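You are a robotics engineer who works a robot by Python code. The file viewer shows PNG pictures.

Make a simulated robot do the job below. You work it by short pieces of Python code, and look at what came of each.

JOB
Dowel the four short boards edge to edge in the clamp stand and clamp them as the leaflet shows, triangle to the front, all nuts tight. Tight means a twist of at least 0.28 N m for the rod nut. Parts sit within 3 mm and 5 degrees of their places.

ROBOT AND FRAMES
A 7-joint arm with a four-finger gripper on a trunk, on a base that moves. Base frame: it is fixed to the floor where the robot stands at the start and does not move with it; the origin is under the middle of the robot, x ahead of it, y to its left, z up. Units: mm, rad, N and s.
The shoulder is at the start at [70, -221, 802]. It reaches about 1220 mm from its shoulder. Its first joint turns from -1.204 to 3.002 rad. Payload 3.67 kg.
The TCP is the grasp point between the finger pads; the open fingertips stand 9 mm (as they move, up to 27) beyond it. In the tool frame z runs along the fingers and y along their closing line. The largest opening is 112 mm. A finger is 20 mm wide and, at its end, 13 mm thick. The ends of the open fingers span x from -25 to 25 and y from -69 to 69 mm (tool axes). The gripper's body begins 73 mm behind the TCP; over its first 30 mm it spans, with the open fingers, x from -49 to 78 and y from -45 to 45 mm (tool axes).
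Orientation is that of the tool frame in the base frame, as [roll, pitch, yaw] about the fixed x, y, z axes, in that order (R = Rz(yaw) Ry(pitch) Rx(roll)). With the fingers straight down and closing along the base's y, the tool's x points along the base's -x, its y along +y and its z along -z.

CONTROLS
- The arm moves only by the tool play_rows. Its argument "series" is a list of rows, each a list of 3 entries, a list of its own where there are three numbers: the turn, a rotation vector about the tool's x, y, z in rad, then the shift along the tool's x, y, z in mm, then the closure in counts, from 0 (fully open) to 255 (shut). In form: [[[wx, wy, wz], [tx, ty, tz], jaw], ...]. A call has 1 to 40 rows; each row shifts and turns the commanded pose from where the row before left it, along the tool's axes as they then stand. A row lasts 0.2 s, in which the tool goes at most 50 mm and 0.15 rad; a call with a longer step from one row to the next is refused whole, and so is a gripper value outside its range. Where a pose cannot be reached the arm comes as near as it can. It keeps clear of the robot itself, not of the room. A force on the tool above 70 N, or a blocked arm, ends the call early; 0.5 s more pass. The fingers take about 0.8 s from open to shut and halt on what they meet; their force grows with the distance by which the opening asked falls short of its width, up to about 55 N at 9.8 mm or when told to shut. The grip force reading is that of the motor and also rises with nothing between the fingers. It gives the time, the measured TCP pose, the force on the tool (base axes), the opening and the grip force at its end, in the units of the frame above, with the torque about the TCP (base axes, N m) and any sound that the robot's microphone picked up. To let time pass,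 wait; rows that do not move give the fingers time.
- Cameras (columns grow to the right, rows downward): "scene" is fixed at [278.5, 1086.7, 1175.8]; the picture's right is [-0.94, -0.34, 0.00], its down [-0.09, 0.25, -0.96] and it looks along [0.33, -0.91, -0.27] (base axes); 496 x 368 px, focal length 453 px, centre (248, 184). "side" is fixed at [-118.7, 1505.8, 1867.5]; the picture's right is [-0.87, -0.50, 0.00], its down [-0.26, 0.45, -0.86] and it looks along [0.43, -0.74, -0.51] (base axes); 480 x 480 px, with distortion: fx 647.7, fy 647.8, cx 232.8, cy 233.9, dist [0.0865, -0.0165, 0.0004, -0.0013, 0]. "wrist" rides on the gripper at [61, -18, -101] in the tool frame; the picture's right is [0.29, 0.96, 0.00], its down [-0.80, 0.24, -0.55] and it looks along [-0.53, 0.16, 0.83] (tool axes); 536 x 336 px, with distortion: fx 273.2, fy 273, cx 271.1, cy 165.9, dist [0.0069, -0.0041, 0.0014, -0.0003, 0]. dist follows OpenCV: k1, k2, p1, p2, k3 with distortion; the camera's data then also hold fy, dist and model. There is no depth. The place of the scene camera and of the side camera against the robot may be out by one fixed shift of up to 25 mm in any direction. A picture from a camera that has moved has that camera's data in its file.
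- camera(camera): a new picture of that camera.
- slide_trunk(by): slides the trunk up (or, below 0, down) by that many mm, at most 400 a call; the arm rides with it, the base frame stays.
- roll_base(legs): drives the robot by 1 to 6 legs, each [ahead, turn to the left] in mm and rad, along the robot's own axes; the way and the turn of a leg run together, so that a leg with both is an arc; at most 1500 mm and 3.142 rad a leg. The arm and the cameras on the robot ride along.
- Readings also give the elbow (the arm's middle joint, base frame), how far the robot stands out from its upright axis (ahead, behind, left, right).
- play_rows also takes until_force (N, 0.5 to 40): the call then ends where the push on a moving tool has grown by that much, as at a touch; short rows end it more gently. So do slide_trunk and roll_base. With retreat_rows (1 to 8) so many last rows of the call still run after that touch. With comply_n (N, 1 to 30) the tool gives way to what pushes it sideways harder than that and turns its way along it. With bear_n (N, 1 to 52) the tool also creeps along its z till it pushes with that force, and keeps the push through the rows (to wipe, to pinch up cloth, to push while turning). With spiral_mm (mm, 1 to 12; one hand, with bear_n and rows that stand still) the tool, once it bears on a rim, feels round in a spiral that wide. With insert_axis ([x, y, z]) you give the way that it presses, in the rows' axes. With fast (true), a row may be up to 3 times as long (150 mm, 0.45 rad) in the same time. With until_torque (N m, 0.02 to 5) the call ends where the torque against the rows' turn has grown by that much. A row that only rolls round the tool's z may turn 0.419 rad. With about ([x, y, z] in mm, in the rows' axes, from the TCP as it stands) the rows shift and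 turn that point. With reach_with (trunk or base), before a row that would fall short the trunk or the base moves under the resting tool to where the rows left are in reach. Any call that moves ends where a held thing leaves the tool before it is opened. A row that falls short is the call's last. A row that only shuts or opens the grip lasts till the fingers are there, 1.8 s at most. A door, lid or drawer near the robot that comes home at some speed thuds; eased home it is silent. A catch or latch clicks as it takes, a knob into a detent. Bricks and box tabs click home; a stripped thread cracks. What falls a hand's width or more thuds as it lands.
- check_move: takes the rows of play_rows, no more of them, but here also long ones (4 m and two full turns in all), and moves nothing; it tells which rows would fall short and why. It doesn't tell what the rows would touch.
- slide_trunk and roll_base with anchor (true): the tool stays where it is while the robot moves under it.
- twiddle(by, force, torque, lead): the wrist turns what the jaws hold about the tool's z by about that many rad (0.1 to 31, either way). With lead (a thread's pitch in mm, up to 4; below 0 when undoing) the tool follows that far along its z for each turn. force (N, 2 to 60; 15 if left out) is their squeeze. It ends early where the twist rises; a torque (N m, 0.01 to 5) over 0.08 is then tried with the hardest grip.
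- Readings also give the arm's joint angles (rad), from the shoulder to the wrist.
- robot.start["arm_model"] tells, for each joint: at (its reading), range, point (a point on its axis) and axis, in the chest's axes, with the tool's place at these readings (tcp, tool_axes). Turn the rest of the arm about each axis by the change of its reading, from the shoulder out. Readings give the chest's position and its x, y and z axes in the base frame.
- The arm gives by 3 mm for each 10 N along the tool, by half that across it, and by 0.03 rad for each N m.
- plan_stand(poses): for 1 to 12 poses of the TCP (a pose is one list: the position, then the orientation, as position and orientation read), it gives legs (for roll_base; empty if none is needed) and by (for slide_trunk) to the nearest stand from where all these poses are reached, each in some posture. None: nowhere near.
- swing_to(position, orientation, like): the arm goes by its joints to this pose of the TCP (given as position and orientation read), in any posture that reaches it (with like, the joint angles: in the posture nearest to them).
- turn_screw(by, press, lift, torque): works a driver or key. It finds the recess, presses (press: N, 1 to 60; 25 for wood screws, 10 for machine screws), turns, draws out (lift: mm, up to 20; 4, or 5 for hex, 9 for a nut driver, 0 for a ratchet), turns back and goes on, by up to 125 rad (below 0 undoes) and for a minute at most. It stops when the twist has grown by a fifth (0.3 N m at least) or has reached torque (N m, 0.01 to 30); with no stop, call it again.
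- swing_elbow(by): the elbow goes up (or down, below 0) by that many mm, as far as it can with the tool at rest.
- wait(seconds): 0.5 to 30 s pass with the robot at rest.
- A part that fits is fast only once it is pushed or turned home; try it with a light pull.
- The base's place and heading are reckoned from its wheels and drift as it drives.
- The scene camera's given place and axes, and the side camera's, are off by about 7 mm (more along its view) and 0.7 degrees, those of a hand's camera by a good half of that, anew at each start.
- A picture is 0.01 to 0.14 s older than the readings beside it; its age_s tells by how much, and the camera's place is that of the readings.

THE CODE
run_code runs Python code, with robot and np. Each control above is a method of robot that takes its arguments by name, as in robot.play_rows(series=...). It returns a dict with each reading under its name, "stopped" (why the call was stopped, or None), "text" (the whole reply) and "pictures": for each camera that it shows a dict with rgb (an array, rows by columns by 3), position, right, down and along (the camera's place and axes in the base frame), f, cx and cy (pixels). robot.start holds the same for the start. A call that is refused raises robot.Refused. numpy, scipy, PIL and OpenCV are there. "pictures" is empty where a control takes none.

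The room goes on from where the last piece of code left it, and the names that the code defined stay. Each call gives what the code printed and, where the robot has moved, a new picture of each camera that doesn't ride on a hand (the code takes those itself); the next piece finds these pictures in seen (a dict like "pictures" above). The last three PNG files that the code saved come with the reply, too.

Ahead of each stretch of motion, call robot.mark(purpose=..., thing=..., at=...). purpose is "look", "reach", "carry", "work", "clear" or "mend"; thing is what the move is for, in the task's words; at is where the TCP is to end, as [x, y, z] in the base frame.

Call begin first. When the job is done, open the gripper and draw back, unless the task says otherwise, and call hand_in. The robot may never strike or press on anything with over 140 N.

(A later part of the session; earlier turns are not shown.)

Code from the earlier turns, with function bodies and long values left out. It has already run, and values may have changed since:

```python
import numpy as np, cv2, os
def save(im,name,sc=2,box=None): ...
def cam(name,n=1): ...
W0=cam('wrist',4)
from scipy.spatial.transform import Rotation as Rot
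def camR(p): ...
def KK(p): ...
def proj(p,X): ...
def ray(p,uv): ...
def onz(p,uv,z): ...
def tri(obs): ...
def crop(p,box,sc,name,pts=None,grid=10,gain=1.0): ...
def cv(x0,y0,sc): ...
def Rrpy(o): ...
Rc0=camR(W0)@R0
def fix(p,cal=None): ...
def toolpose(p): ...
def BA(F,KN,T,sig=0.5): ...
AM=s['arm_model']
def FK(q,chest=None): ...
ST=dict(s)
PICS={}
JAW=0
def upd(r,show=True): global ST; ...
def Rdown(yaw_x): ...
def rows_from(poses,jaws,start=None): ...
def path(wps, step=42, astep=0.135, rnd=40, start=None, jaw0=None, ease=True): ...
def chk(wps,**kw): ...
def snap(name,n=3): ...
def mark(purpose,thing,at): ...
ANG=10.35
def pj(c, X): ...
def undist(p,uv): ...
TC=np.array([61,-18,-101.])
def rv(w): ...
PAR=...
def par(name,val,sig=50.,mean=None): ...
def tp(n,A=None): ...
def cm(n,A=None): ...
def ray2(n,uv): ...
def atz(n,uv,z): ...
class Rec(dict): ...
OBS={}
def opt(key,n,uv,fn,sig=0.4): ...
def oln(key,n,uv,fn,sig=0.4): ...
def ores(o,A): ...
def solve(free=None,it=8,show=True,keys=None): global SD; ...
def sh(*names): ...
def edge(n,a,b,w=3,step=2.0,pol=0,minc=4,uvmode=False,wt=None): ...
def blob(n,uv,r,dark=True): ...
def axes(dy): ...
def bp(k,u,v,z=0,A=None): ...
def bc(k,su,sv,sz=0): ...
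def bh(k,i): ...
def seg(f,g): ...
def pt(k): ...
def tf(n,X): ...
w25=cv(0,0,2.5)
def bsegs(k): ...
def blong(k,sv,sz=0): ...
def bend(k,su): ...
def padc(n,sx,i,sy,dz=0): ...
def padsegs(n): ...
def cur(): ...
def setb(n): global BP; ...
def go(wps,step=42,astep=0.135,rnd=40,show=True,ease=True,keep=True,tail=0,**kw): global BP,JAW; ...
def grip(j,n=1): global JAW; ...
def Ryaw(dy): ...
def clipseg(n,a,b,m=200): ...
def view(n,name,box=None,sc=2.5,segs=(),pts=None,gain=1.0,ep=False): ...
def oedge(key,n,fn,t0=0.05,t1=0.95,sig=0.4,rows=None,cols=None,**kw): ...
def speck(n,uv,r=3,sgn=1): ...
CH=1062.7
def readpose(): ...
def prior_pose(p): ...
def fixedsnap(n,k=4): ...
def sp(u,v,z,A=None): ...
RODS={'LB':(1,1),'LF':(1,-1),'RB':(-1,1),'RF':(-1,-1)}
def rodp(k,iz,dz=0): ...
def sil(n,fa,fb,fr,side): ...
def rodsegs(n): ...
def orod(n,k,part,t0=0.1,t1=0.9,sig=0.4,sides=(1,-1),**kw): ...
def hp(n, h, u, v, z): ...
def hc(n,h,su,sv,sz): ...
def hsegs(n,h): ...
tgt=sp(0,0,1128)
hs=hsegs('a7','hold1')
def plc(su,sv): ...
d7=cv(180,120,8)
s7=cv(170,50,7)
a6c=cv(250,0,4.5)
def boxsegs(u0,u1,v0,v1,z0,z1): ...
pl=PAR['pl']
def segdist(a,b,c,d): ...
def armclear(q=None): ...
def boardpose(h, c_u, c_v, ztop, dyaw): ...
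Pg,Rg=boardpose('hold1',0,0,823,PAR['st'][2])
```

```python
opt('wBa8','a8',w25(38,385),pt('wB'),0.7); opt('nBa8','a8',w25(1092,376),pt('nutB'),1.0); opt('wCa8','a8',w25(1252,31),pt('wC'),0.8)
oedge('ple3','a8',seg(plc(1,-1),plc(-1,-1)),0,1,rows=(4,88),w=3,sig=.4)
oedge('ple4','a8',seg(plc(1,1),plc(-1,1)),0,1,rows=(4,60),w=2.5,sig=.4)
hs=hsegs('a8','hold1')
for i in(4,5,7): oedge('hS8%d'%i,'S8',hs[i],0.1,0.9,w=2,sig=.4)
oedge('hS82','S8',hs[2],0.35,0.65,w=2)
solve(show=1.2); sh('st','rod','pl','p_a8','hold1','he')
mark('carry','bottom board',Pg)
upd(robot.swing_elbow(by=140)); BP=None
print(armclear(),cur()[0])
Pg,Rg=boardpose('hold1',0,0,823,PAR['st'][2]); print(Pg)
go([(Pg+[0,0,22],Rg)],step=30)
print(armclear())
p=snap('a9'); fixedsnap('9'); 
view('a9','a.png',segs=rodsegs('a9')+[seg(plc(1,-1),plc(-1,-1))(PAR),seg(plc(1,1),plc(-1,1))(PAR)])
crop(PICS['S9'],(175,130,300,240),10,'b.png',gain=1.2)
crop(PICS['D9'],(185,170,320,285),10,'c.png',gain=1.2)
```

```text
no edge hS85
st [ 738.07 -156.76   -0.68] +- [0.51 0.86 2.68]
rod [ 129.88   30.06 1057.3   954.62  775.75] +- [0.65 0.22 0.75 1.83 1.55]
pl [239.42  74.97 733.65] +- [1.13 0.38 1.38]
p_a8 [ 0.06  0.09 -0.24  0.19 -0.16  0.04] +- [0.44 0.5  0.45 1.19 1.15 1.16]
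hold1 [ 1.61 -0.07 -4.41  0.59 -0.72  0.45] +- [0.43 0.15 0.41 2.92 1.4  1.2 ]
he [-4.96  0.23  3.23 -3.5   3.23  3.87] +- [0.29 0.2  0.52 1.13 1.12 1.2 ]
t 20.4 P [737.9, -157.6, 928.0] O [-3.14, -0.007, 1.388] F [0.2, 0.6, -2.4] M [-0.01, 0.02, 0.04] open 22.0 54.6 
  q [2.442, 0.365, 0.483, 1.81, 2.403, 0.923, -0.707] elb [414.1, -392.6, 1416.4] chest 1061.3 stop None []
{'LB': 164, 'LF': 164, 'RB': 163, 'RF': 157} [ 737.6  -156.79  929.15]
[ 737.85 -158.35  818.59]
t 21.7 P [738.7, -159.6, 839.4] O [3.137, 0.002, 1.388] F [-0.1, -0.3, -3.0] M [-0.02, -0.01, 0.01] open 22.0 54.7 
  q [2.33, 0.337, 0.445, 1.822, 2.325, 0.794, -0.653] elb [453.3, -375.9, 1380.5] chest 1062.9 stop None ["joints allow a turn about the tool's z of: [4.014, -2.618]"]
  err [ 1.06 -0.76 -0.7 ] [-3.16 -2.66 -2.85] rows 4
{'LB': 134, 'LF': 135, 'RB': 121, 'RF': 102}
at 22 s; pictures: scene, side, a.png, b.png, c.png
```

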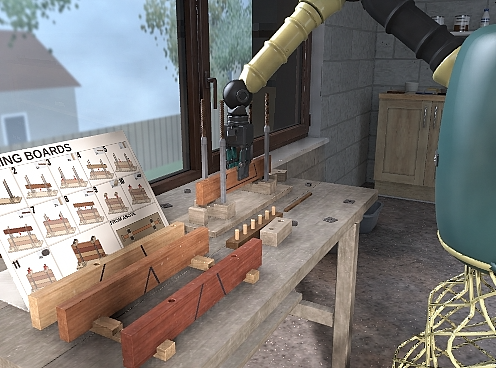

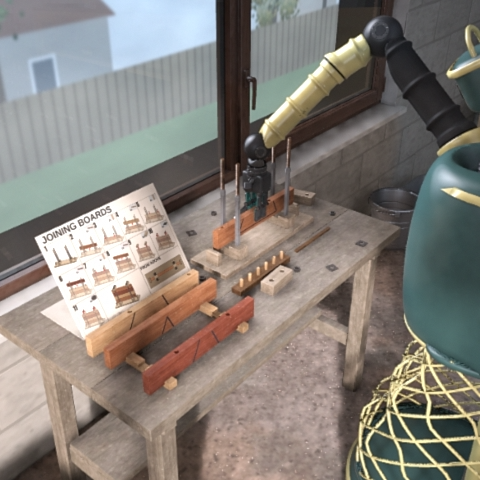

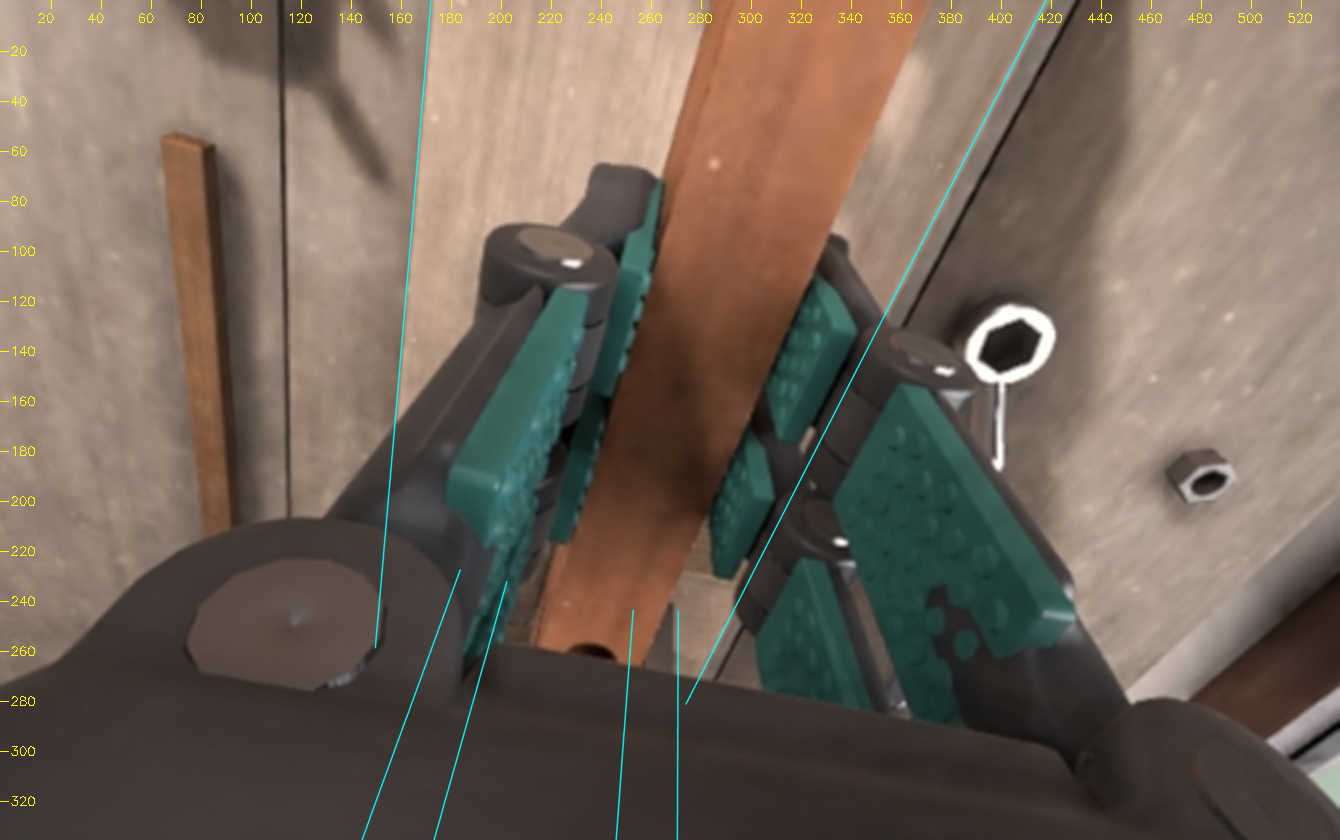

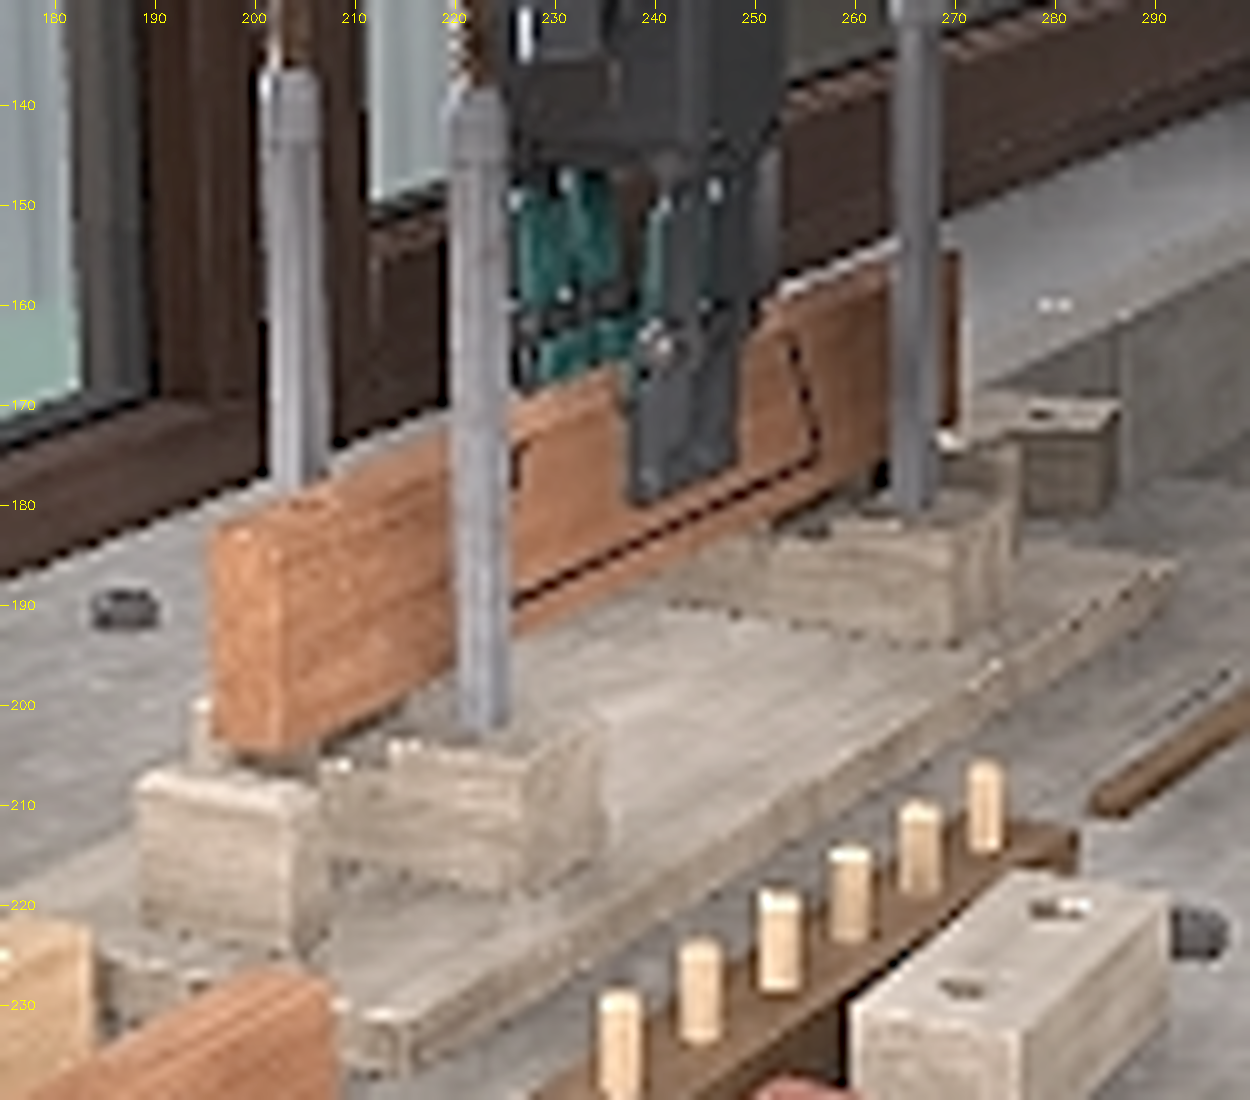

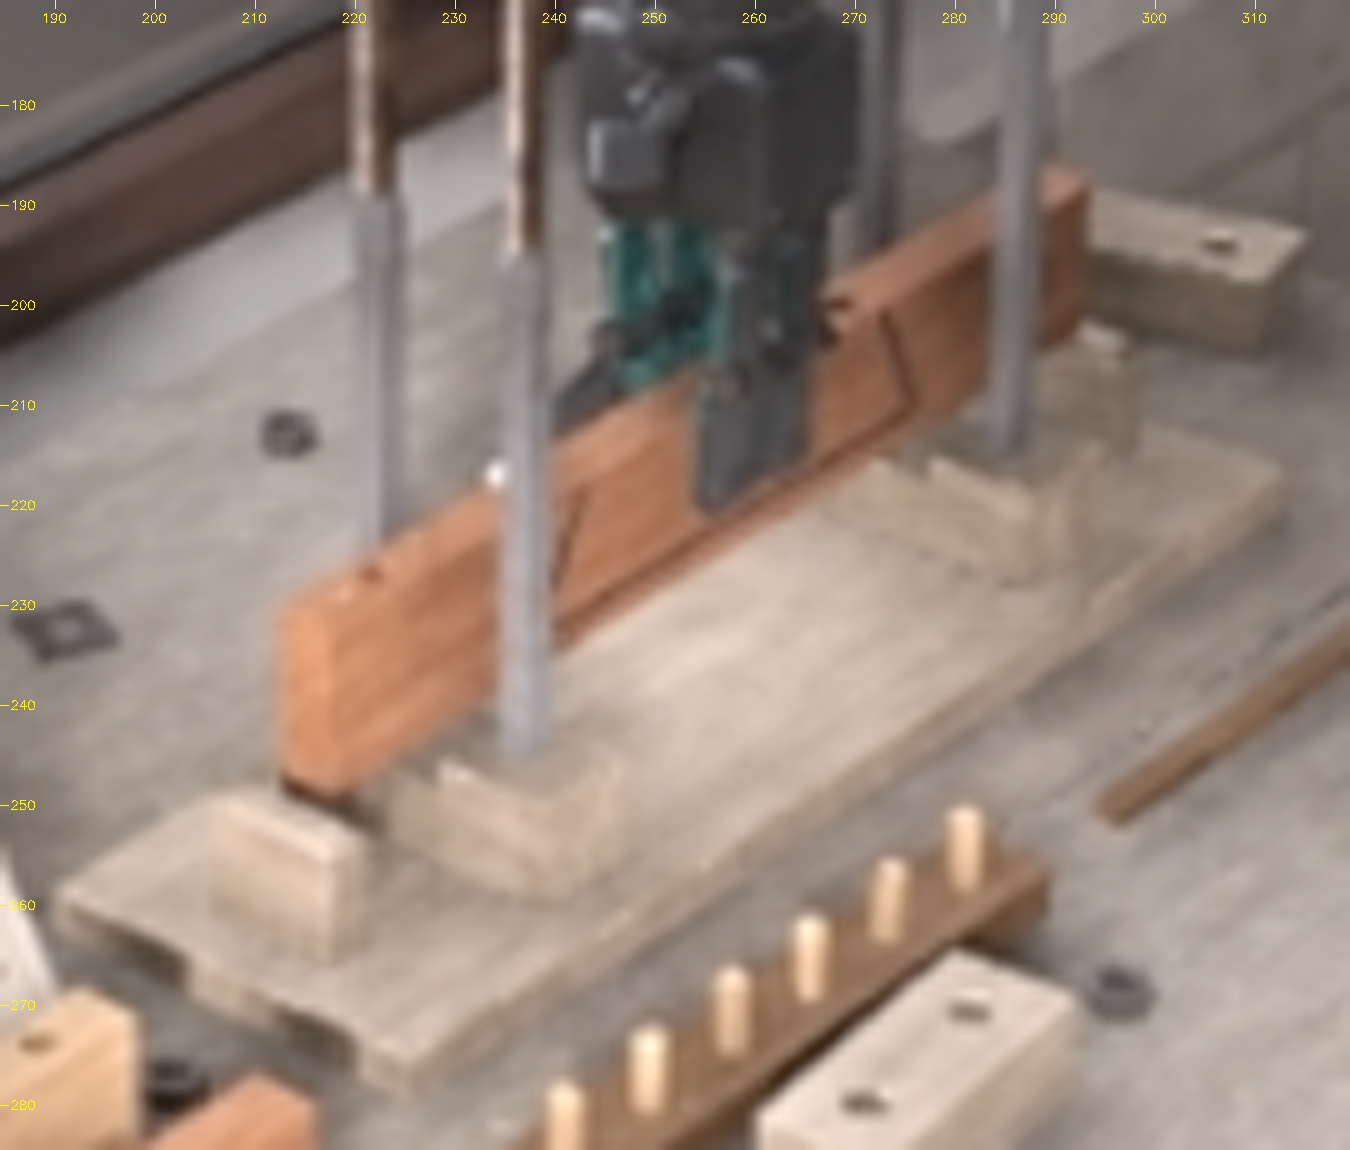

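```python
oedge('ple5','a9',seg(plc(1,-1),plc(-1,-1)),0,1,rows=(4,155),w=3,sig=.4)
oedge('ple6','a9',seg(plc(1,1),plc(-1,1)),0,1,rows=(4,120),w=2.5,sig=.4)
opt('nBa9','a9',w25(1203,477),pt('nutB'),1.5)
hs=hsegs('a9','hold1')
for i in(4,5): oedge('hS9%d'%i,'S9',hs[i],0.1,0.8,w=2,sig=.4)
oedge('hS92','S9',hs[2],0.28,0.45,w=2)
solve(show=1.2); sh('st','rod','pl','p_a9','hold1')
setb('a9'); Pg,Rg=boardpose('hold1',0,0,823,PAR['st'][2]); print(cur()[0],Pg,Rot.from_matrix(cur()[1]@Rg.T).as_rotvec()*1e3)
go([(Pg+[0,0,16],Rg),(Pg+[0,0,-8],Rg)],step=3,rnd=0,ease=False,until_force=8)
```

```text
no edge hS92
  res pl5 [ 1.6 -0.7]
st [ 738.29 -156.93   -0.1 ] +- [0.42 0.76 2.27]
rod [ 129.99   30.05 1057.29  954.62  775.71] +- [0.59 0.21 0.73 1.82 1.53]
pl [239.6   74.98 733.93] +- [1.1  0.37 1.23]
p_a9 [-0.43 -0.01 -0.2   0.01  0.21  0.63] +- [0.39 0.52 0.47 1.29 1.25 1.15]
hold1 [ 1.61 -0.06 -4.4   0.54 -0.72  0.08] +- [0.43 0.15 0.41 2.91 1.39 1.17]
[ 738.73 -159.11  839.53] [ 738.06 -158.52  818.6 ] [-3.43 -1.32 -2.24]
t 24.0 P [736.9, -158.0, 821.1] O [3.139, 0.002, 1.388] F [-0.1, -0.6, -1.0] M [0.32, 0.0, 0.0] open 22.0 54.9 
  q [2.307, 0.33, 0.438, 1.826, 2.309, 0.766, -0.644] elb [459.9, -374.3, 1370.6] chest 1063.1 stop stopped in row 9: the force on the tool changed by as much as was asked; the commanded pose now lies on the row's line, as far along as the tool got ["joints allow a turn about the tool's z of: [4.014, -2.618]", "stopped in row 9: the force on the tool changed by as much as was asked; the commanded pose now lies on the row's line, as far along as the tool got"]
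  err [-1.03  0.7  10.88] [-2.65 -1.5  -0.49] rows 10
at 24 s; pictures: scene, side
```

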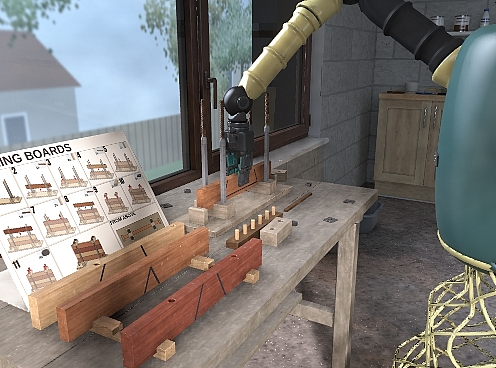

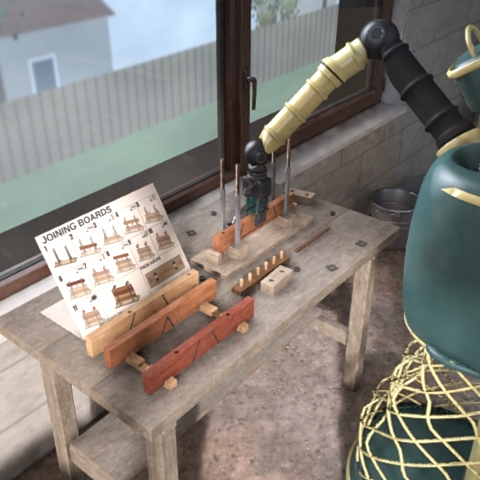

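```python
def rel(d,w=(0,0,0),n=1,tail=2,j=None,**kw):
    # shift d (base axes) and turn w (base axes, rad) in n rows
    global BP,JAW
    P,R=cur(); j=JAW if j is None else j
    poses=[(P+np.array(d,float)*(i+1)/n,Rot.from_rotvec(np.array(w,float)*(i+1)/n).as_matrix()@R) for i in range(n)]
    rows=rows_from(poses,[j]*n)+[[[0,0,0],[0,0,0],j]]*tail
    r=robot.play_rows(series=rows,**kw); upd(r); JAW=j; BP=None
    return r
rel([0,0,-3],n=2)
p=snap('a10'); fixedsnap('10')
crop(PICS['S10'],(175,130,300,240),10,'b.png',gain=1.2)
crop(PICS['D10'],(185,170,320,285),10,'c.png',gain=1.2)
```

```text
t 24.9 P [736.9, -157.8, 821.1] O [3.139, 0.002, 1.388] F [-0.8, -1.9, 6.0] M [0.32, 0.03, 0.33] open 22.0 54.9 
  q [2.304, 0.328, 0.438, 1.824, 2.309, 0.768, -0.644] elb [462.1, -373.5, 1371.6] chest 1063.2 stop None ['mean force: [-0.09, -2.06, 4.95]', "joints allow a turn about the tool's z of: [4.014, -2.618]"]
at 25 s; pictures: scene, side, b.png, c.png
```

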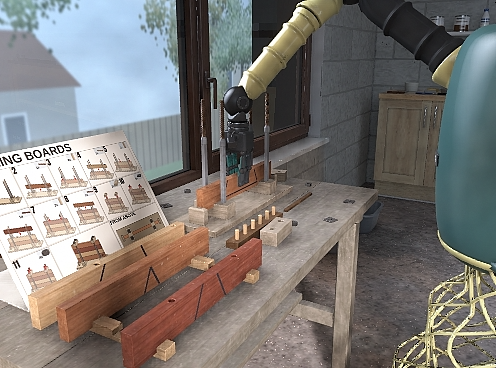

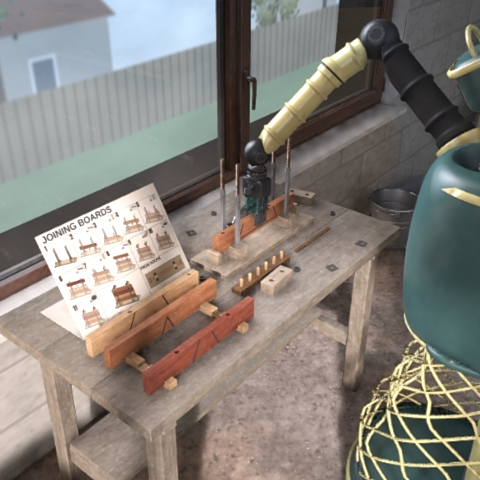

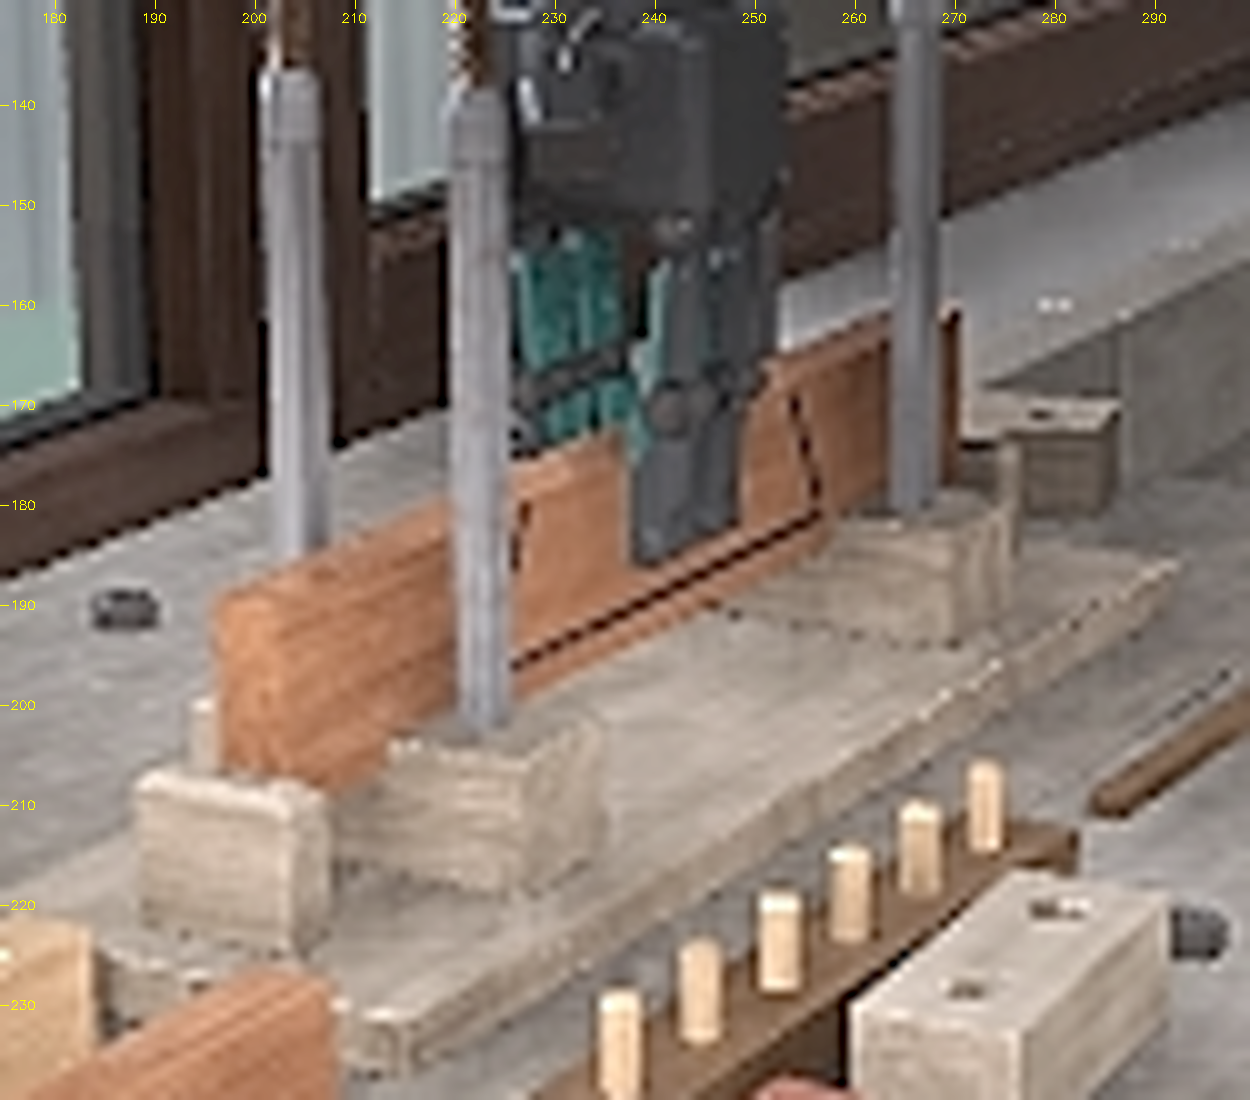

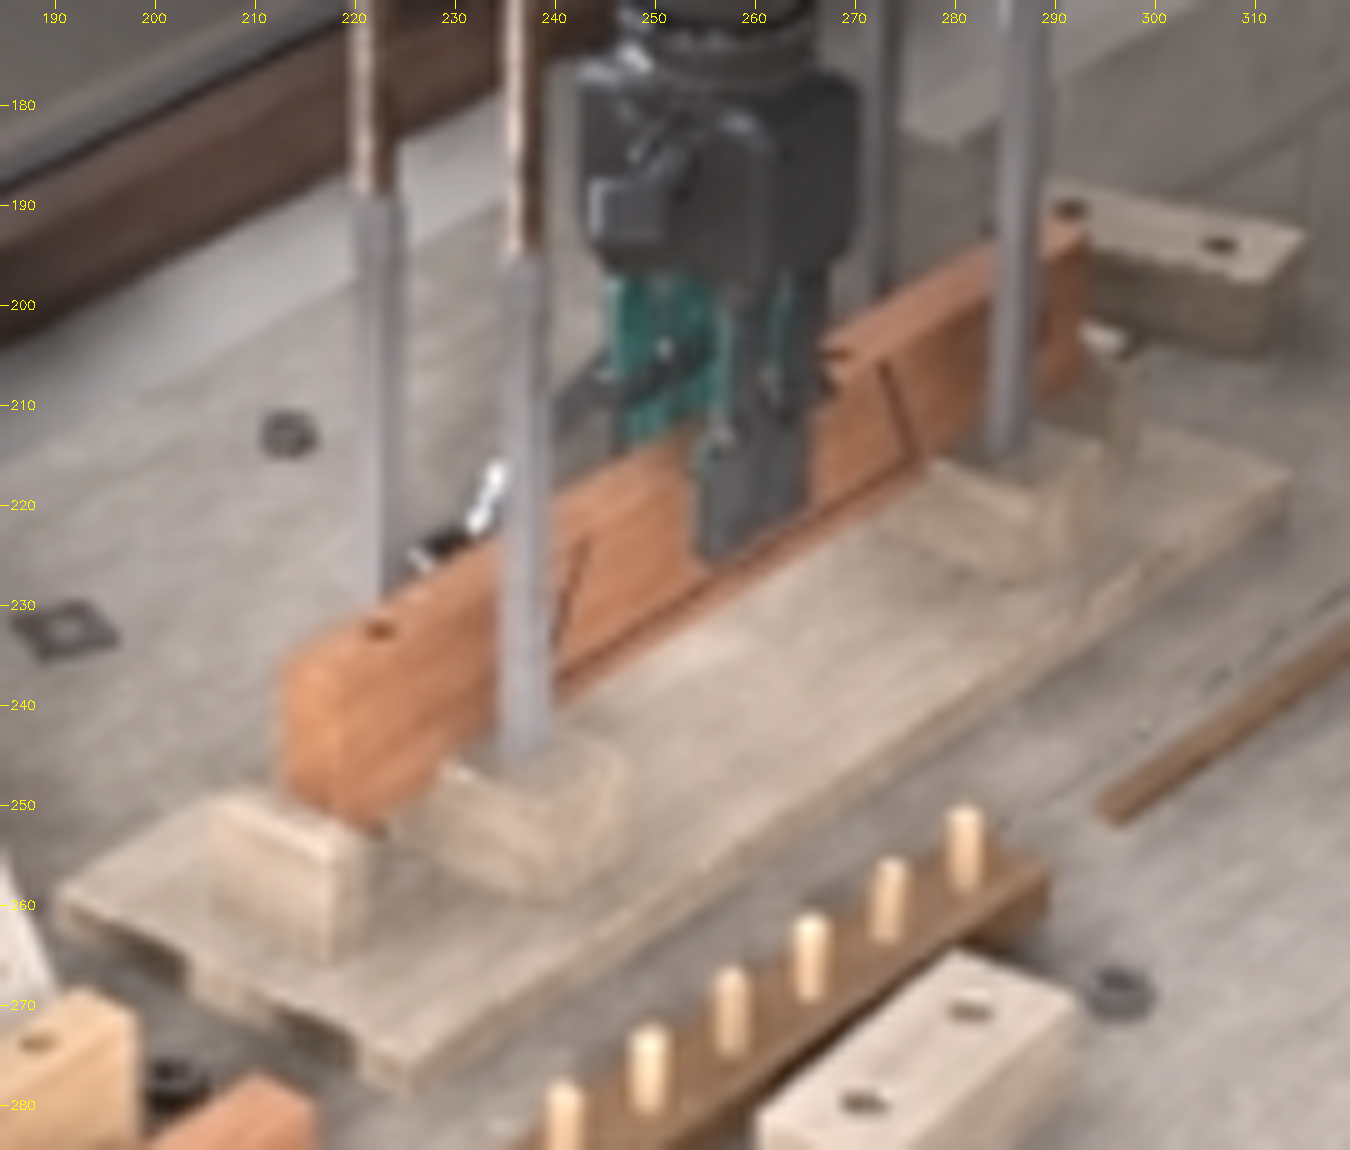

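```python
QLO=np.array([r_[0] for r_ in AM['range']]);QHI=np.array([r_[1] for r_ in AM['range']])
_ax=[np.array(a)/np.linalg.norm(a) for a in AM['axis']];_pt=[np.array(p_) for p_ in AM['point']]
def FKJ(q,ch=None):
    Rr=np.eye(3);t=np.array([0.1,0,ch or CH]);pts=[];axs=[]
    for a,p_,ax,qq in zip(AM['at'],_pt,_ax,q):
        pts.append(Rr@p_+t);axs.append(Rr@ax); Rj=cv2.Rodrigues(ax*(qq-a))[0]; t=t+Rr@(p_-Rj@p_); Rr=Rr@Rj
    P=Rr@np.array(AM['tcp'])+t; pts=np.array(pts);axs=np.array(axs)
    return P,Rr@np.array(AM['tool_axes']).T,pts,np.vstack([np.cross(axs,P-pts).T/300,axs.T])
def ikstep(q,P,R,it=6):
    q=np.array(q,float)
    for _ in range(it):
        p_,r_,pts,J=FKJ(q); e=np.r_[(P-p_)/300,cv2.Rodrigues(R@r_.T)[0].ravel()]
        q=q+J.T@np.linalg.solve(J@J.T+1e-5*np.eye(6),e)
    return q
def handpts(g):
    o=[]
    def box(x,y,z,d=8):
        xs,ys,zs=[np.linspace(a,b,max(2,int(abs(b-a)/d)+2)) for a,b in(x,y,z)]
        G=np.array(np.meshgrid(xs,ys,zs)).reshape(3,-1).T
        m=(np.isin(G[:,0],xs[[0,-1]])|np.isin(G[:,1],ys[[0,-1]])|np.isin(G[:,2],zs[[0,-1]])); o.append(G[m])
    h=g/2; zt=tipz(g)
    box((-25,25),(-h-14,h+14),(zt-42,zt),5); box((-27,27),(-h-22,h+22),(zt-62,zt-42),6)
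    box((-27,27),(-max(h+22,38),max(h+22,38)),(-55,zt-62)); box((-30,30),(-47,47),(-73,-55))
    box((-49,36),(-45,45),(-150,-73)); box((36,82),(-38,2),(-128,-86))
    for z in np.arange(-150,-265,-10):
        r=42 if z>-185 else max(20,np.sqrt(max(0,52**2-(z+222)**2)))
        o.append(np.array([[r*np.cos(a),r*np.sin(a),z] for a in np.linspace(0,6.28,28)]))
    return np.vstack(o)
def tipz(g): return float(np.interp(g,[0,20,52.4,85.6,111.8],[27,27,25.4,19.3,9]))
def rodclear(P,R,g=16):
    X=P+handpts(g)@R.T; out=1e9
    for k in RODS:
        b=rodp(k,4)(PAR); d=np.hypot(X[:,0]-b[0],X[:,1]-b[1])
        for zt,r in((955,8),(1057.5,5)):
            out=min(out,np.hypot(np.maximum(d-r,0),np.maximum(X[:,2]-zt,0)).min())
    return out
def Rlean(az,th):
    # az: azimuth (deg) of tool x, measured from +u toward the robot; the hand leans to its camera side by th
    return Rdown(90-ANG+az)@Rot.from_rotvec([0,-np.radians(th),0]).as_matrix()
def dowtop(th,depth=15.5,off=3.5):
    t=np.radians(th); dn=np.array([np.sin(t),0,np.cos(t)]); hz=np.array([np.cos(t),0,-np.sin(t)])
    return np.array([25,0,27.])-depth*dn-off*hz,dn
print(Rlean(0,30)@dowtop(30)[1],Rlean(0,30)[:,2])
q0=np.array(ST['joint angles'])
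HOLES=[(165.3,825.5),(-69.7,825.5),(60,885.5),(-172,885.5),(95.5,945.5),(-100,945.5)]
for (u,z),azs in zip(HOLES,[(0,20,40,60),(0,30,45,60,90),(70,90,110,-135,-180),(110,130,150,-180,-150,-130),(110,130,150,-180,-150,-130),(0,20,40,60)]):
    print('hole',u)
    for th in(20,30):
        line=[]
        for az in azs:
            R=Rlean(az,th); P=sp(u,0,z+20)-R@dowtop(th)[0]
            q=q0.copy(); P1,R1=cur()
            for t in np.linspace(0,1,14)[1:]: q=ikstep(q,P1+(P-P1)*t,Rlean(az*t,th*t),3)
            line.append('az%d c%.0f a%d q6 %.1f q7 %.1f'%(az,rodclear(P,R),min(armclear(q).values()),q[5],q[6]))
        print('  ',th,' | '.join(line))
```

```text
[-0.  0. -1.] [-0.09 -0.49 -0.87]
hole 165.3
   20 az0 c0 a82 q6 1.1 q7 -0.5 | az20 c0 a82 q6 1.1 q7 -0.7 | az40 c0 a78 q6 1.0 q7 -1.0 | az60 c0 a70 q6 0.9 q7 -1.2
   30 az0 c0 a106 q6 1.3 q7 -0.5 | az20 c0 a112 q6 1.1 q7 -0.7 | az40 c0 a111 q6 1.0 q7 -0.9 | az60 c0 a104 q6 0.8 q7 -1.0
hole -69.7
   20 az0 c11 a115 q6 1.0 q7 -0.6 | az30 c4 a109 q6 0.9 q7 -0.9 | az45 c9 a103 q6 0.8 q7 -1.1 | az60 c12 a94 q6 0.8 q7 -1.3 | az90 c5 a70 q6 0.7 q7 -1.8
   30 az0 c14 a98 q6 1.1 q7 -0.6 | az30 c19 a110 q6 0.9 q7 -0.8 | az45 c14 a133 q6 0.8 q7 -0.9 | az60 c12 a128 q6 0.7 q7 -1.0 | az90 c5 a97 q6 0.5 q7 -1.3
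hole 60
   20 az70 c5 a94 q6 0.9 q7 -1.4 | az90 c18 a108 q6 0.8 q7 -1.7 | az110 c18 a123 q6 0.8 q7 -2.1 | az-135 c20 a139 q6 1.0 q7 1.0 | az-180 c20 a149 q6 0.7 q7 1.5
   30 az70 c4 a98 q6 0.8 q7 -1.2 | az90 c18 a120 q6 0.7 q7 -1.4 | az110 c24 a141 q6 0.6 q7 -1.8 | az-135 c24 a133 q6 1.1 q7 0.9 | az-180 c23 a108 q6 0.6 q7 1.4
hole -172
   20 az110 c0 a103 q6 0.8 q7 -2.4 | az130 c0 a114 q6 0.9 q7 -2.9 | az150 c0 a124 q6 0.9 q7 -3.3 | az-180 c0 a134 q6 0.7 q7 1.3 | az-150 c0 a124 q6 0.9 q7 0.9 | az-130 c0 a114 q6 1.0 q7 0.7
   30 az110 c0 a121 q6 0.6 q7 -2.2 | az130 c0 a136 q6 0.6 q7 -2.8 | az150 c4 a149 q6 0.8 q7 -3.4 | az-180 c0 a163 q6 0.8 q7 1.2 | az-150 c4 a149 q6 1.0 q7 0.9 | az-130 c0 a136 q6 1.2 q7 0.7
hole 95.5
   20 az110 c0 a149 q6 0.9 q7 -2.1 | az130 c0 a156 q6 0.9 q7 -2.5 | az150 c0 a163 q6 0.9 q7 -3.0 | az-180 c0 a170 q6 0.8 q7 1.6 | az-150 c0 a163 q6 1.0 q7 1.2 | az-130 c0 a156 q6 1.1 q7 1.0
   30 az110 c0 a156 q6 0.7 q7 -1.9 | az130 c0 a166 q6 0.7 q7 -2.4 | az150 c0 a167 q6 0.7 q7 -2.9 | az-180 c3 a172 q6 0.7 q7 1.4 | az-150 c0 a176 q6 1.0 q7 1.1 | az-130 c0 a166 q6 1.2 q7 0.9
hole -100
   20 az0 c0 a168 q6 1.1 q7 -0.7 | az20 c0 a163 q6 1.1 q7 -1.0 | az40 c0 a157 q6 1.0 q7 -1.2 | az60 c0 a151 q6 1.0 q7 -1.5
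   30 az0 c3 a175 q6 1.2 q7 -0.7 | az20 c0 a177 q6 1.1 q7 -0.9 | az40 c0 a168 q6 1.0 q7 -1.1 | az60 c0 a159 q6 0.9 q7 -1.3
at 25 s; pictures: none, as the robot has not moved
```

```python
def toolpj(X):
    h=PAR['he']; K,d=KK(W0); return pj((TC+h[:3],rv(h[3:])@Rc0,K,d),np.array(X,float))
for th in(35,40,45,50,55):
    t,dn=dowtop(th); print(th,t,toolpj([t+40*dn,t+50*dn]).round(0).tolist())
for (u,z),azs in zip(HOLES,[(0,10,20,30,40),(0,30,45,60,75),(90,110,130),(130,140,150,160,-180,-150),(130,140,150,160,-180,-150),(0,10,20,30,40)]):
    print('hole',u)
    for th in(40,45,50,55):
        line=[]
        for az in azs:
            R=Rlean(az,th); P=sp(u,0,z+20)-R@dowtop(th)[0]
            q=q0.copy(); P1,R1=cur(); mq=0
            for t in np.linspace(0,1,16)[1:]: q=ikstep(q,P1+(P-P1)*t,Rlean(az*t,th*t),2)
            line.append('az%d c%.0f a%d q5 %.1f q6 %.1f q7 %.1f'%(az,rodclear(P,R),min(armclear(q).values()),q[4],q[5],q[6]))
        print('  ',th,' | '.join(line))
```

```text
35 [13.24  0.   16.31] [[295.0, 44.0], [298.0, 29.0]]
40 [12.36  0.   17.38] [[296.0, 40.0], [300.0, 24.0]]
45 [11.56  0.   18.51] [[298.0, 37.0], [302.0, 19.0]]
50 [10.88  0.   19.72] [[299.0, 33.0], [304.0, 15.0]]
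55 [10.3   0.   20.98] [[301.0, 30.0], [306.0, 10.0]]
hole 165.3
   40 az0 c0 a127 q5 2.4 q6 1.4 q7 -0.5 | az10 c0 a135 q5 2.3 q6 1.3 q7 -0.6 | az20 c1 a141 q5 2.2 q6 1.2 q7 -0.7 | az30 c3 a145 q5 2.1 q6 1.1 q7 -0.7 | az40 c4 a146 q5 2.0 q6 1.0 q7 -0.8
   45 az0 c1 a137 q5 2.4 q6 1.5 q7 -0.5 | az10 c0 a147 q5 2.3 q6 1.4 q7 -0.6 | az20 c4 a155 q5 2.2 q6 1.3 q7 -0.7 | az30 c6 a160 q5 2.1 q6 1.2 q7 -0.7 | az40 c7 a163 q5 2.0 q6 1.1 q7 -0.7
   50 az0 c2 a146 q5 2.4 q6 1.5 q7 -0.5 | az10 c3 a159 q5 2.3 q6 1.4 q7 -0.6 | az20 c7 a169 q5 2.2 q6 1.3 q7 -0.6 | az30 c9 a176 q5 2.1 q6 1.2 q7 -0.7 | az40 c10 a179 q5 2.0 q6 1.1 q7 -0.7
   55 az0 c5 a154 q5 2.4 q6 1.6 q7 -0.5 | az10 c6 a170 q5 2.3 q6 1.5 q7 -0.6 | az20 c10 a182 q5 2.2 q6 1.4 q7 -0.6 | az30 c12 a190 q5 2.1 q6 1.3 q7 -0.7 | az40 c13 a195 q5 2.0 q6 1.1 q7 -0.7
hole -69.7
   40 az0 c7 a63 q5 2.2 q6 1.2 q7 -0.6 | az30 c24 a86 q5 1.9 q6 0.9 q7 -0.7 | az45 c21 a121 q5 1.7 q6 0.8 q7 -0.7 | az60 c18 a159 q5 1.4 q6 0.7 q7 -0.7 | az75 c11 a146 q5 1.1 q6 0.6 q7 -0.7
   45 az0 c0 a48 q5 2.2 q6 1.2 q7 -0.5 | az30 c22 a78 q5 1.9 q6 0.9 q7 -0.6 | az45 c24 a120 q5 1.6 q6 0.8 q7 -0.6 | az60 c21 a162 q5 1.3 q6 0.7 q7 -0.5 | az75 c13 a162 q5 0.9 q6 0.7 q7 -0.5
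   50 az0 c0 a34 q5 2.2 q6 1.3 q7 -0.5 | az30 c18 a75 q5 1.8 q6 0.9 q7 -0.6 | az45 c27 a121 q5 1.6 q6 0.8 q7 -0.5 | az60 c23 a166 q5 1.2 q6 0.7 q7 -0.4 | az75 c18 a177 q5 0.8 q6 0.8 q7 -0.4
   55 az0 c0 a21 q5 2.2 q6 1.3 q7 -0.5 | az30 c17 a74 q5 1.8 q6 1.0 q7 -0.5 | az45 c31 a124 q5 1.5 q6 0.8 q7 -0.4 | az60 c27 a171 q5 1.1 q6 0.8 q7 -0.3 | az75 c22 a191 q5 0.7 q6 0.8 q7 -0.3
hole 60
   40 az90 c18 a139 q5 1.2 q6 0.6 q7 -1.0 | az110 c26 a164 q5 1.0 q6 0.5 q7 -1.3 | az130 c27 a132 q5 1.1 q6 0.3 q7 -1.7
   45 az90 c18 a151 q5 1.0 q6 0.6 q7 -0.8 | az110 c29 a177 q5 0.8 q6 0.5 q7 -1.0 | az130 c30 a130 q5 0.7 q6 0.3 q7 -1.4
   50 az90 c18 a164 q5 0.9 q6 0.7 q7 -0.6 | az110 c33 a187 q5 0.6 q6 0.6 q7 -0.9 | az130 c33 a131 q5 0.4 q6 0.4 q7 -1.2
   55 az90 c20 a177 q5 0.8 q6 0.8 q7 -0.5 | az110 c35 a193 q5 0.4 q6 0.7 q7 -0.7 | az130 c37 a134 q5 0.2 q6 0.5 q7 -1.0
hole -172
   40 az130 c7 a177 q5 1.2 q6 -0.6 q7 -1.9 | az140 c9 a169 q5 1.9 q6 0.4 q7 -3.2 | az150 c9 a176 q5 2.1 q6 0.6 q7 -3.5 | az160 c7 a183 q5 2.2 q6 0.7 q7 -3.8 | az-180 c3 a193 q5 3.6 q6 0.8 q7 1.1 | az-150 c9 a176 q5 3.4 q6 1.2 q7 0.8
   45 az130 c10 a175 q5 0.8 q6 0.0 q7 -1.8 | az140 c12 a183 q5 1.0 q6 -0.2 q7 -2.1 | az150 c12 a191 q5 1.1 q6 -0.6 q7 -2.3 | az160 c10 a197 q5 2.3 q6 0.7 q7 -3.9 | az-180 c5 a207 q5 3.6 q6 0.9 q7 1.0 | az-150 c12 a191 q5 3.4 q6 1.2 q7 0.8
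   50 az130 c13 a189 q5 0.5 q6 0.1 q7 -1.6 | az140 c15 a197 q5 0.6 q6 -0.1 q7 -1.8 | az150 c15 a205 q5 0.7 q6 -0.3 q7 -2.0 | az160 c13 a212 q5 0.8 q6 -0.6 q7 -2.1 | az-180 c8 a222 q5 3.7 q6 0.9 q7 1.0 | az-150 c15 a204 q5 3.5 q6 1.3 q7 0.8
   55 az130 c17 a203 q5 0.2 q6 0.1 q7 -1.4 | az140 c18 a212 q5 0.3 q6 -0.1 q7 -1.6 | az150 c17 a219 q5 0.3 q6 -0.3 q7 -1.8 | az160 c13 a226 q5 0.4 q6 -0.5 q7 -1.9 | az-180 c11 a237 q5 3.7 q6 0.9 q7 0.9 | az-150 c17 a217 q5 3.5 q6 1.4 q7 0.8
hole 95.5
   40 az130 c3 a180 q5 1.4 q6 0.4 q7 -2.0 | az140 c6 a164 q5 1.7 q6 0.4 q7 -2.5 | az150 c5 a145 q5 1.9 q6 0.5 q7 -2.9 | az160 c3 a129 q5 2.0 q6 0.6 q7 -3.2 | az-180 c3 a132 q5 3.8 q6 0.7 q7 1.3 | az-150 c5 a147 q5 3.6 q6 1.1 q7 1.1
   45 az130 c7 a176 q5 1.1 q6 0.3 q7 -1.7 | az140 c9 a152 q5 1.3 q6 0.1 q7 -2.0 | az150 c8 a132 q5 2.0 q6 0.2 q7 -2.9 | az160 c6 a113 q5 2.0 q6 0.5 q7 -3.3 | az-180 c3 a111 q5 3.8 q6 0.7 q7 1.2 | az-150 c8 a130 q5 3.6 q6 1.1 q7 1.0
   50 az130 c11 a170 q5 0.7 q6 0.3 q7 -1.4 | az140 c12 a142 q5 0.8 q6 0.2 q7 -1.6 | az150 c11 a117 q5 0.9 q6 -0.0 q7 -1.8 | az160 c9 a97 q5 1.1 q6 -0.4 q7 -2.1 | az-180 c5 a91 q5 3.9 q6 0.7 q7 1.2 | az-150 c11 a114 q5 3.7 q6 1.2 q7 1.0
   55 az130 c12 a165 q5 0.5 q6 0.4 q7 -1.2 | az140 c16 a134 q5 0.5 q6 0.3 q7 -1.4 | az150 c15 a105 q5 0.5 q6 0.1 q7 -1.6 | az160 c13 a80 q5 0.6 q6 -0.2 q7 -1.8 | az-180 c7 a71 q5 3.9 q6 0.7 q7 1.1 | az-150 c15 a98 q5 3.7 q6 1.2 q7 1.0
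hole -100
   40 az0 c3 a135 q5 2.2 q6 1.3 q7 -0.7 | az10 c0 a133 q5 2.1 q6 1.2 q7 -0.7 | az20 c0 a138 q5 2.0 q6 1.1 q7 -0.8 | az30 c1 a151 q5 1.9 q6 1.0 q7 -0.9 | az40 c3 a168 q5 1.8 q6 0.9 q7 -0.9
   45 az0 c3 a114 q5 2.2 q6 1.3 q7 -0.7 | az10 c0 a112 q5 2.1 q6 1.2 q7 -0.7 | az20 c2 a119 q5 2.0 q6 1.1 q7 -0.8 | az30 c4 a135 q5 1.9 q6 1.0 q7 -0.8 | az40 c6 a155 q5 1.8 q6 0.9 q7 -0.8
   50 az0 c3 a94 q5 2.2 q6 1.4 q7 -0.7 | az10 c2 a90 q5 2.1 q6 1.3 q7 -0.7 | az20 c5 a100 q5 2.0 q6 1.2 q7 -0.7 | az30 c7 a120 q5 1.9 q6 1.1 q7 -0.8 | az40 c9 a145 q5 1.7 q6 0.9 q7 -0.8
   55 az0 c4 a73 q5 2.2 q6 1.4 q7 -0.6 | az10 c5 a69 q5 2.1 q6 1.3 q7 -0.7 | az20 c8 a82 q5 2.0 q6 1.2 q7 -0.7 | az30 c11 a107 q5 1.8 q6 1.1 q7 -0.7 | az40 c12 a137 q5 1.7 q6 1.0 q7 -0.7
at 25 s; pictures: none, as the robot has not moved
```

```python
def uvz(X):
    c=PAR['st'];uu,vv=axes(c[2]); d=np.atleast_2d(X)-np.array([c[0],c[1],0]); o=np.c_[d@uu,d@vv,d[:,2]]; return o[0] if np.ndim(X)==1 else o
for k in('dow1','dow6','caul1a','caul1b','nutA','nutB','nutC','wA','wB','wC','wD'): print(k,PAR[k],uvz(PAR[k]))
for k in('red','top','lig'): print(k,uvz(bp(k,-200,0)),uvz(bp(k,200,0)))
# dowel tops
par('dz',[758,735,5],[3,4,.3])
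DT={}
Dtop=[(565,886),(650,832),(731,773),(812,720),(893,664),(965,611)]; Dbot=[None,(650,905),(731,845),(812,792),(890,736),(965,682)]
Stop=[(683,765),(770,708),(858,656),(935,605),(1012,556),(1084,511)]
d10=cv(185,190,10); s11=cv(175,160,11)
def dw(i,iz=0): return lambda A: np.r_[A['dw%d'%i],A['dz'][iz]]
for i in range(6):
    par('dw%d'%i,(PAR['dow1']+(PAR['dow6']-PAR['dow1'])*i/5)[:2])
    opt('dwD%d'%i,'D7',d10(*Dtop[i]),dw(i),0.6);opt('dwS%d'%i,'S7',s11(*Stop[i]),dw(i),0.6)
a10=cv(170,190,10)
opt('dwa1_2','a1',a10(98,101),dw(2),0.5); opt('dwa1_1','a1',a10(295,16),dw(1),0.7)
solve(show=1.3)
for i in range(6): print(PAR['dw%d'%i],SD['dw%d'%i],uvz(dw(i)(PAR)))
sh('dz')
pts=[dw(i,j)(PAR) for i in range(6) for j in(0,1)]
view('a1','a.png',(135,155,235,225),10,pts=pts); view('a6','b.png',(185,0,285,90),10,pts=pts);view('S7','c.png',(220,195,300,250),12,pts=pts)
```

```text
dow1 [640.84 114.16 758.55] [ 249.16 -144.59  758.55]
dow6 [604.54 -82.14 758.6 ] [  49.53 -145.01  758.6 ]
caul1a [564.84  69.58 754.25] [ 191.64 -211.34  754.25]
caul1b [558.54   8.67 753.87] [ 130.6  -206.59  753.87]
nutA [540.57 -64.26 724.51] [  55.62 -211.15  724.51]
nutB [ 956.7  -247.18  724.33] [-49.51 231.08 724.33]
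nutC [773.72 122.99 722.82] [281.74 -15.46 722.82]
wA [ 451.04 -131.01  720.95] [ -26.14 -287.23  720.95]
wB [ 421.18 -315.32  721.35] [-212.81 -283.47  721.35]
wC [954.77 -94.07 719.83] [100.76 201.66 719.83]
wD [ 923.19 -530.35  711.96] [-334.09  249.01  711.96]
red [ 329.95 -245.33  785.35] [ 729.95 -245.52  785.35]
top [ 329.46 -104.81  785.35] [ 729.46 -105.66  785.35]
lig [329.93 -34.82 785.35] [729.92 -35.67 785.35]
  res dwD1 [-1.8  3.5]
  res dwS1 [-0.5  2. ]
  res dwD2 [-2.8  4.2]
  res dwS2 [-1.8  2.2]
  res dwa1_2 [-10.5   0.2]
  res dwa1_1 [-13.2   0.6]
[637.33 122.55] [1.83 3.42] [ 256.5  -149.71  764.7 ]
[625.87 101.43] [1.29 2.35] [ 233.66 -157.17  764.7 ]
[620.2   66.89] [1.29 2.24] [ 198.66 -156.52  764.7 ]
[615.6    6.29] [1.84 3.72] [ 138.22 -150.11  764.7 ]
[608.39 -34.42] [1.85 3.84] [  96.88 -149.86  764.7 ]
[601.65 -73.34] [1.86 3.97] [  57.38 -149.47  764.7 ]
dz [764.7 735.    5. ] +- [1.54 4.   0.3 ]
at 25 s; pictures: a.png, b.png, c.png
```

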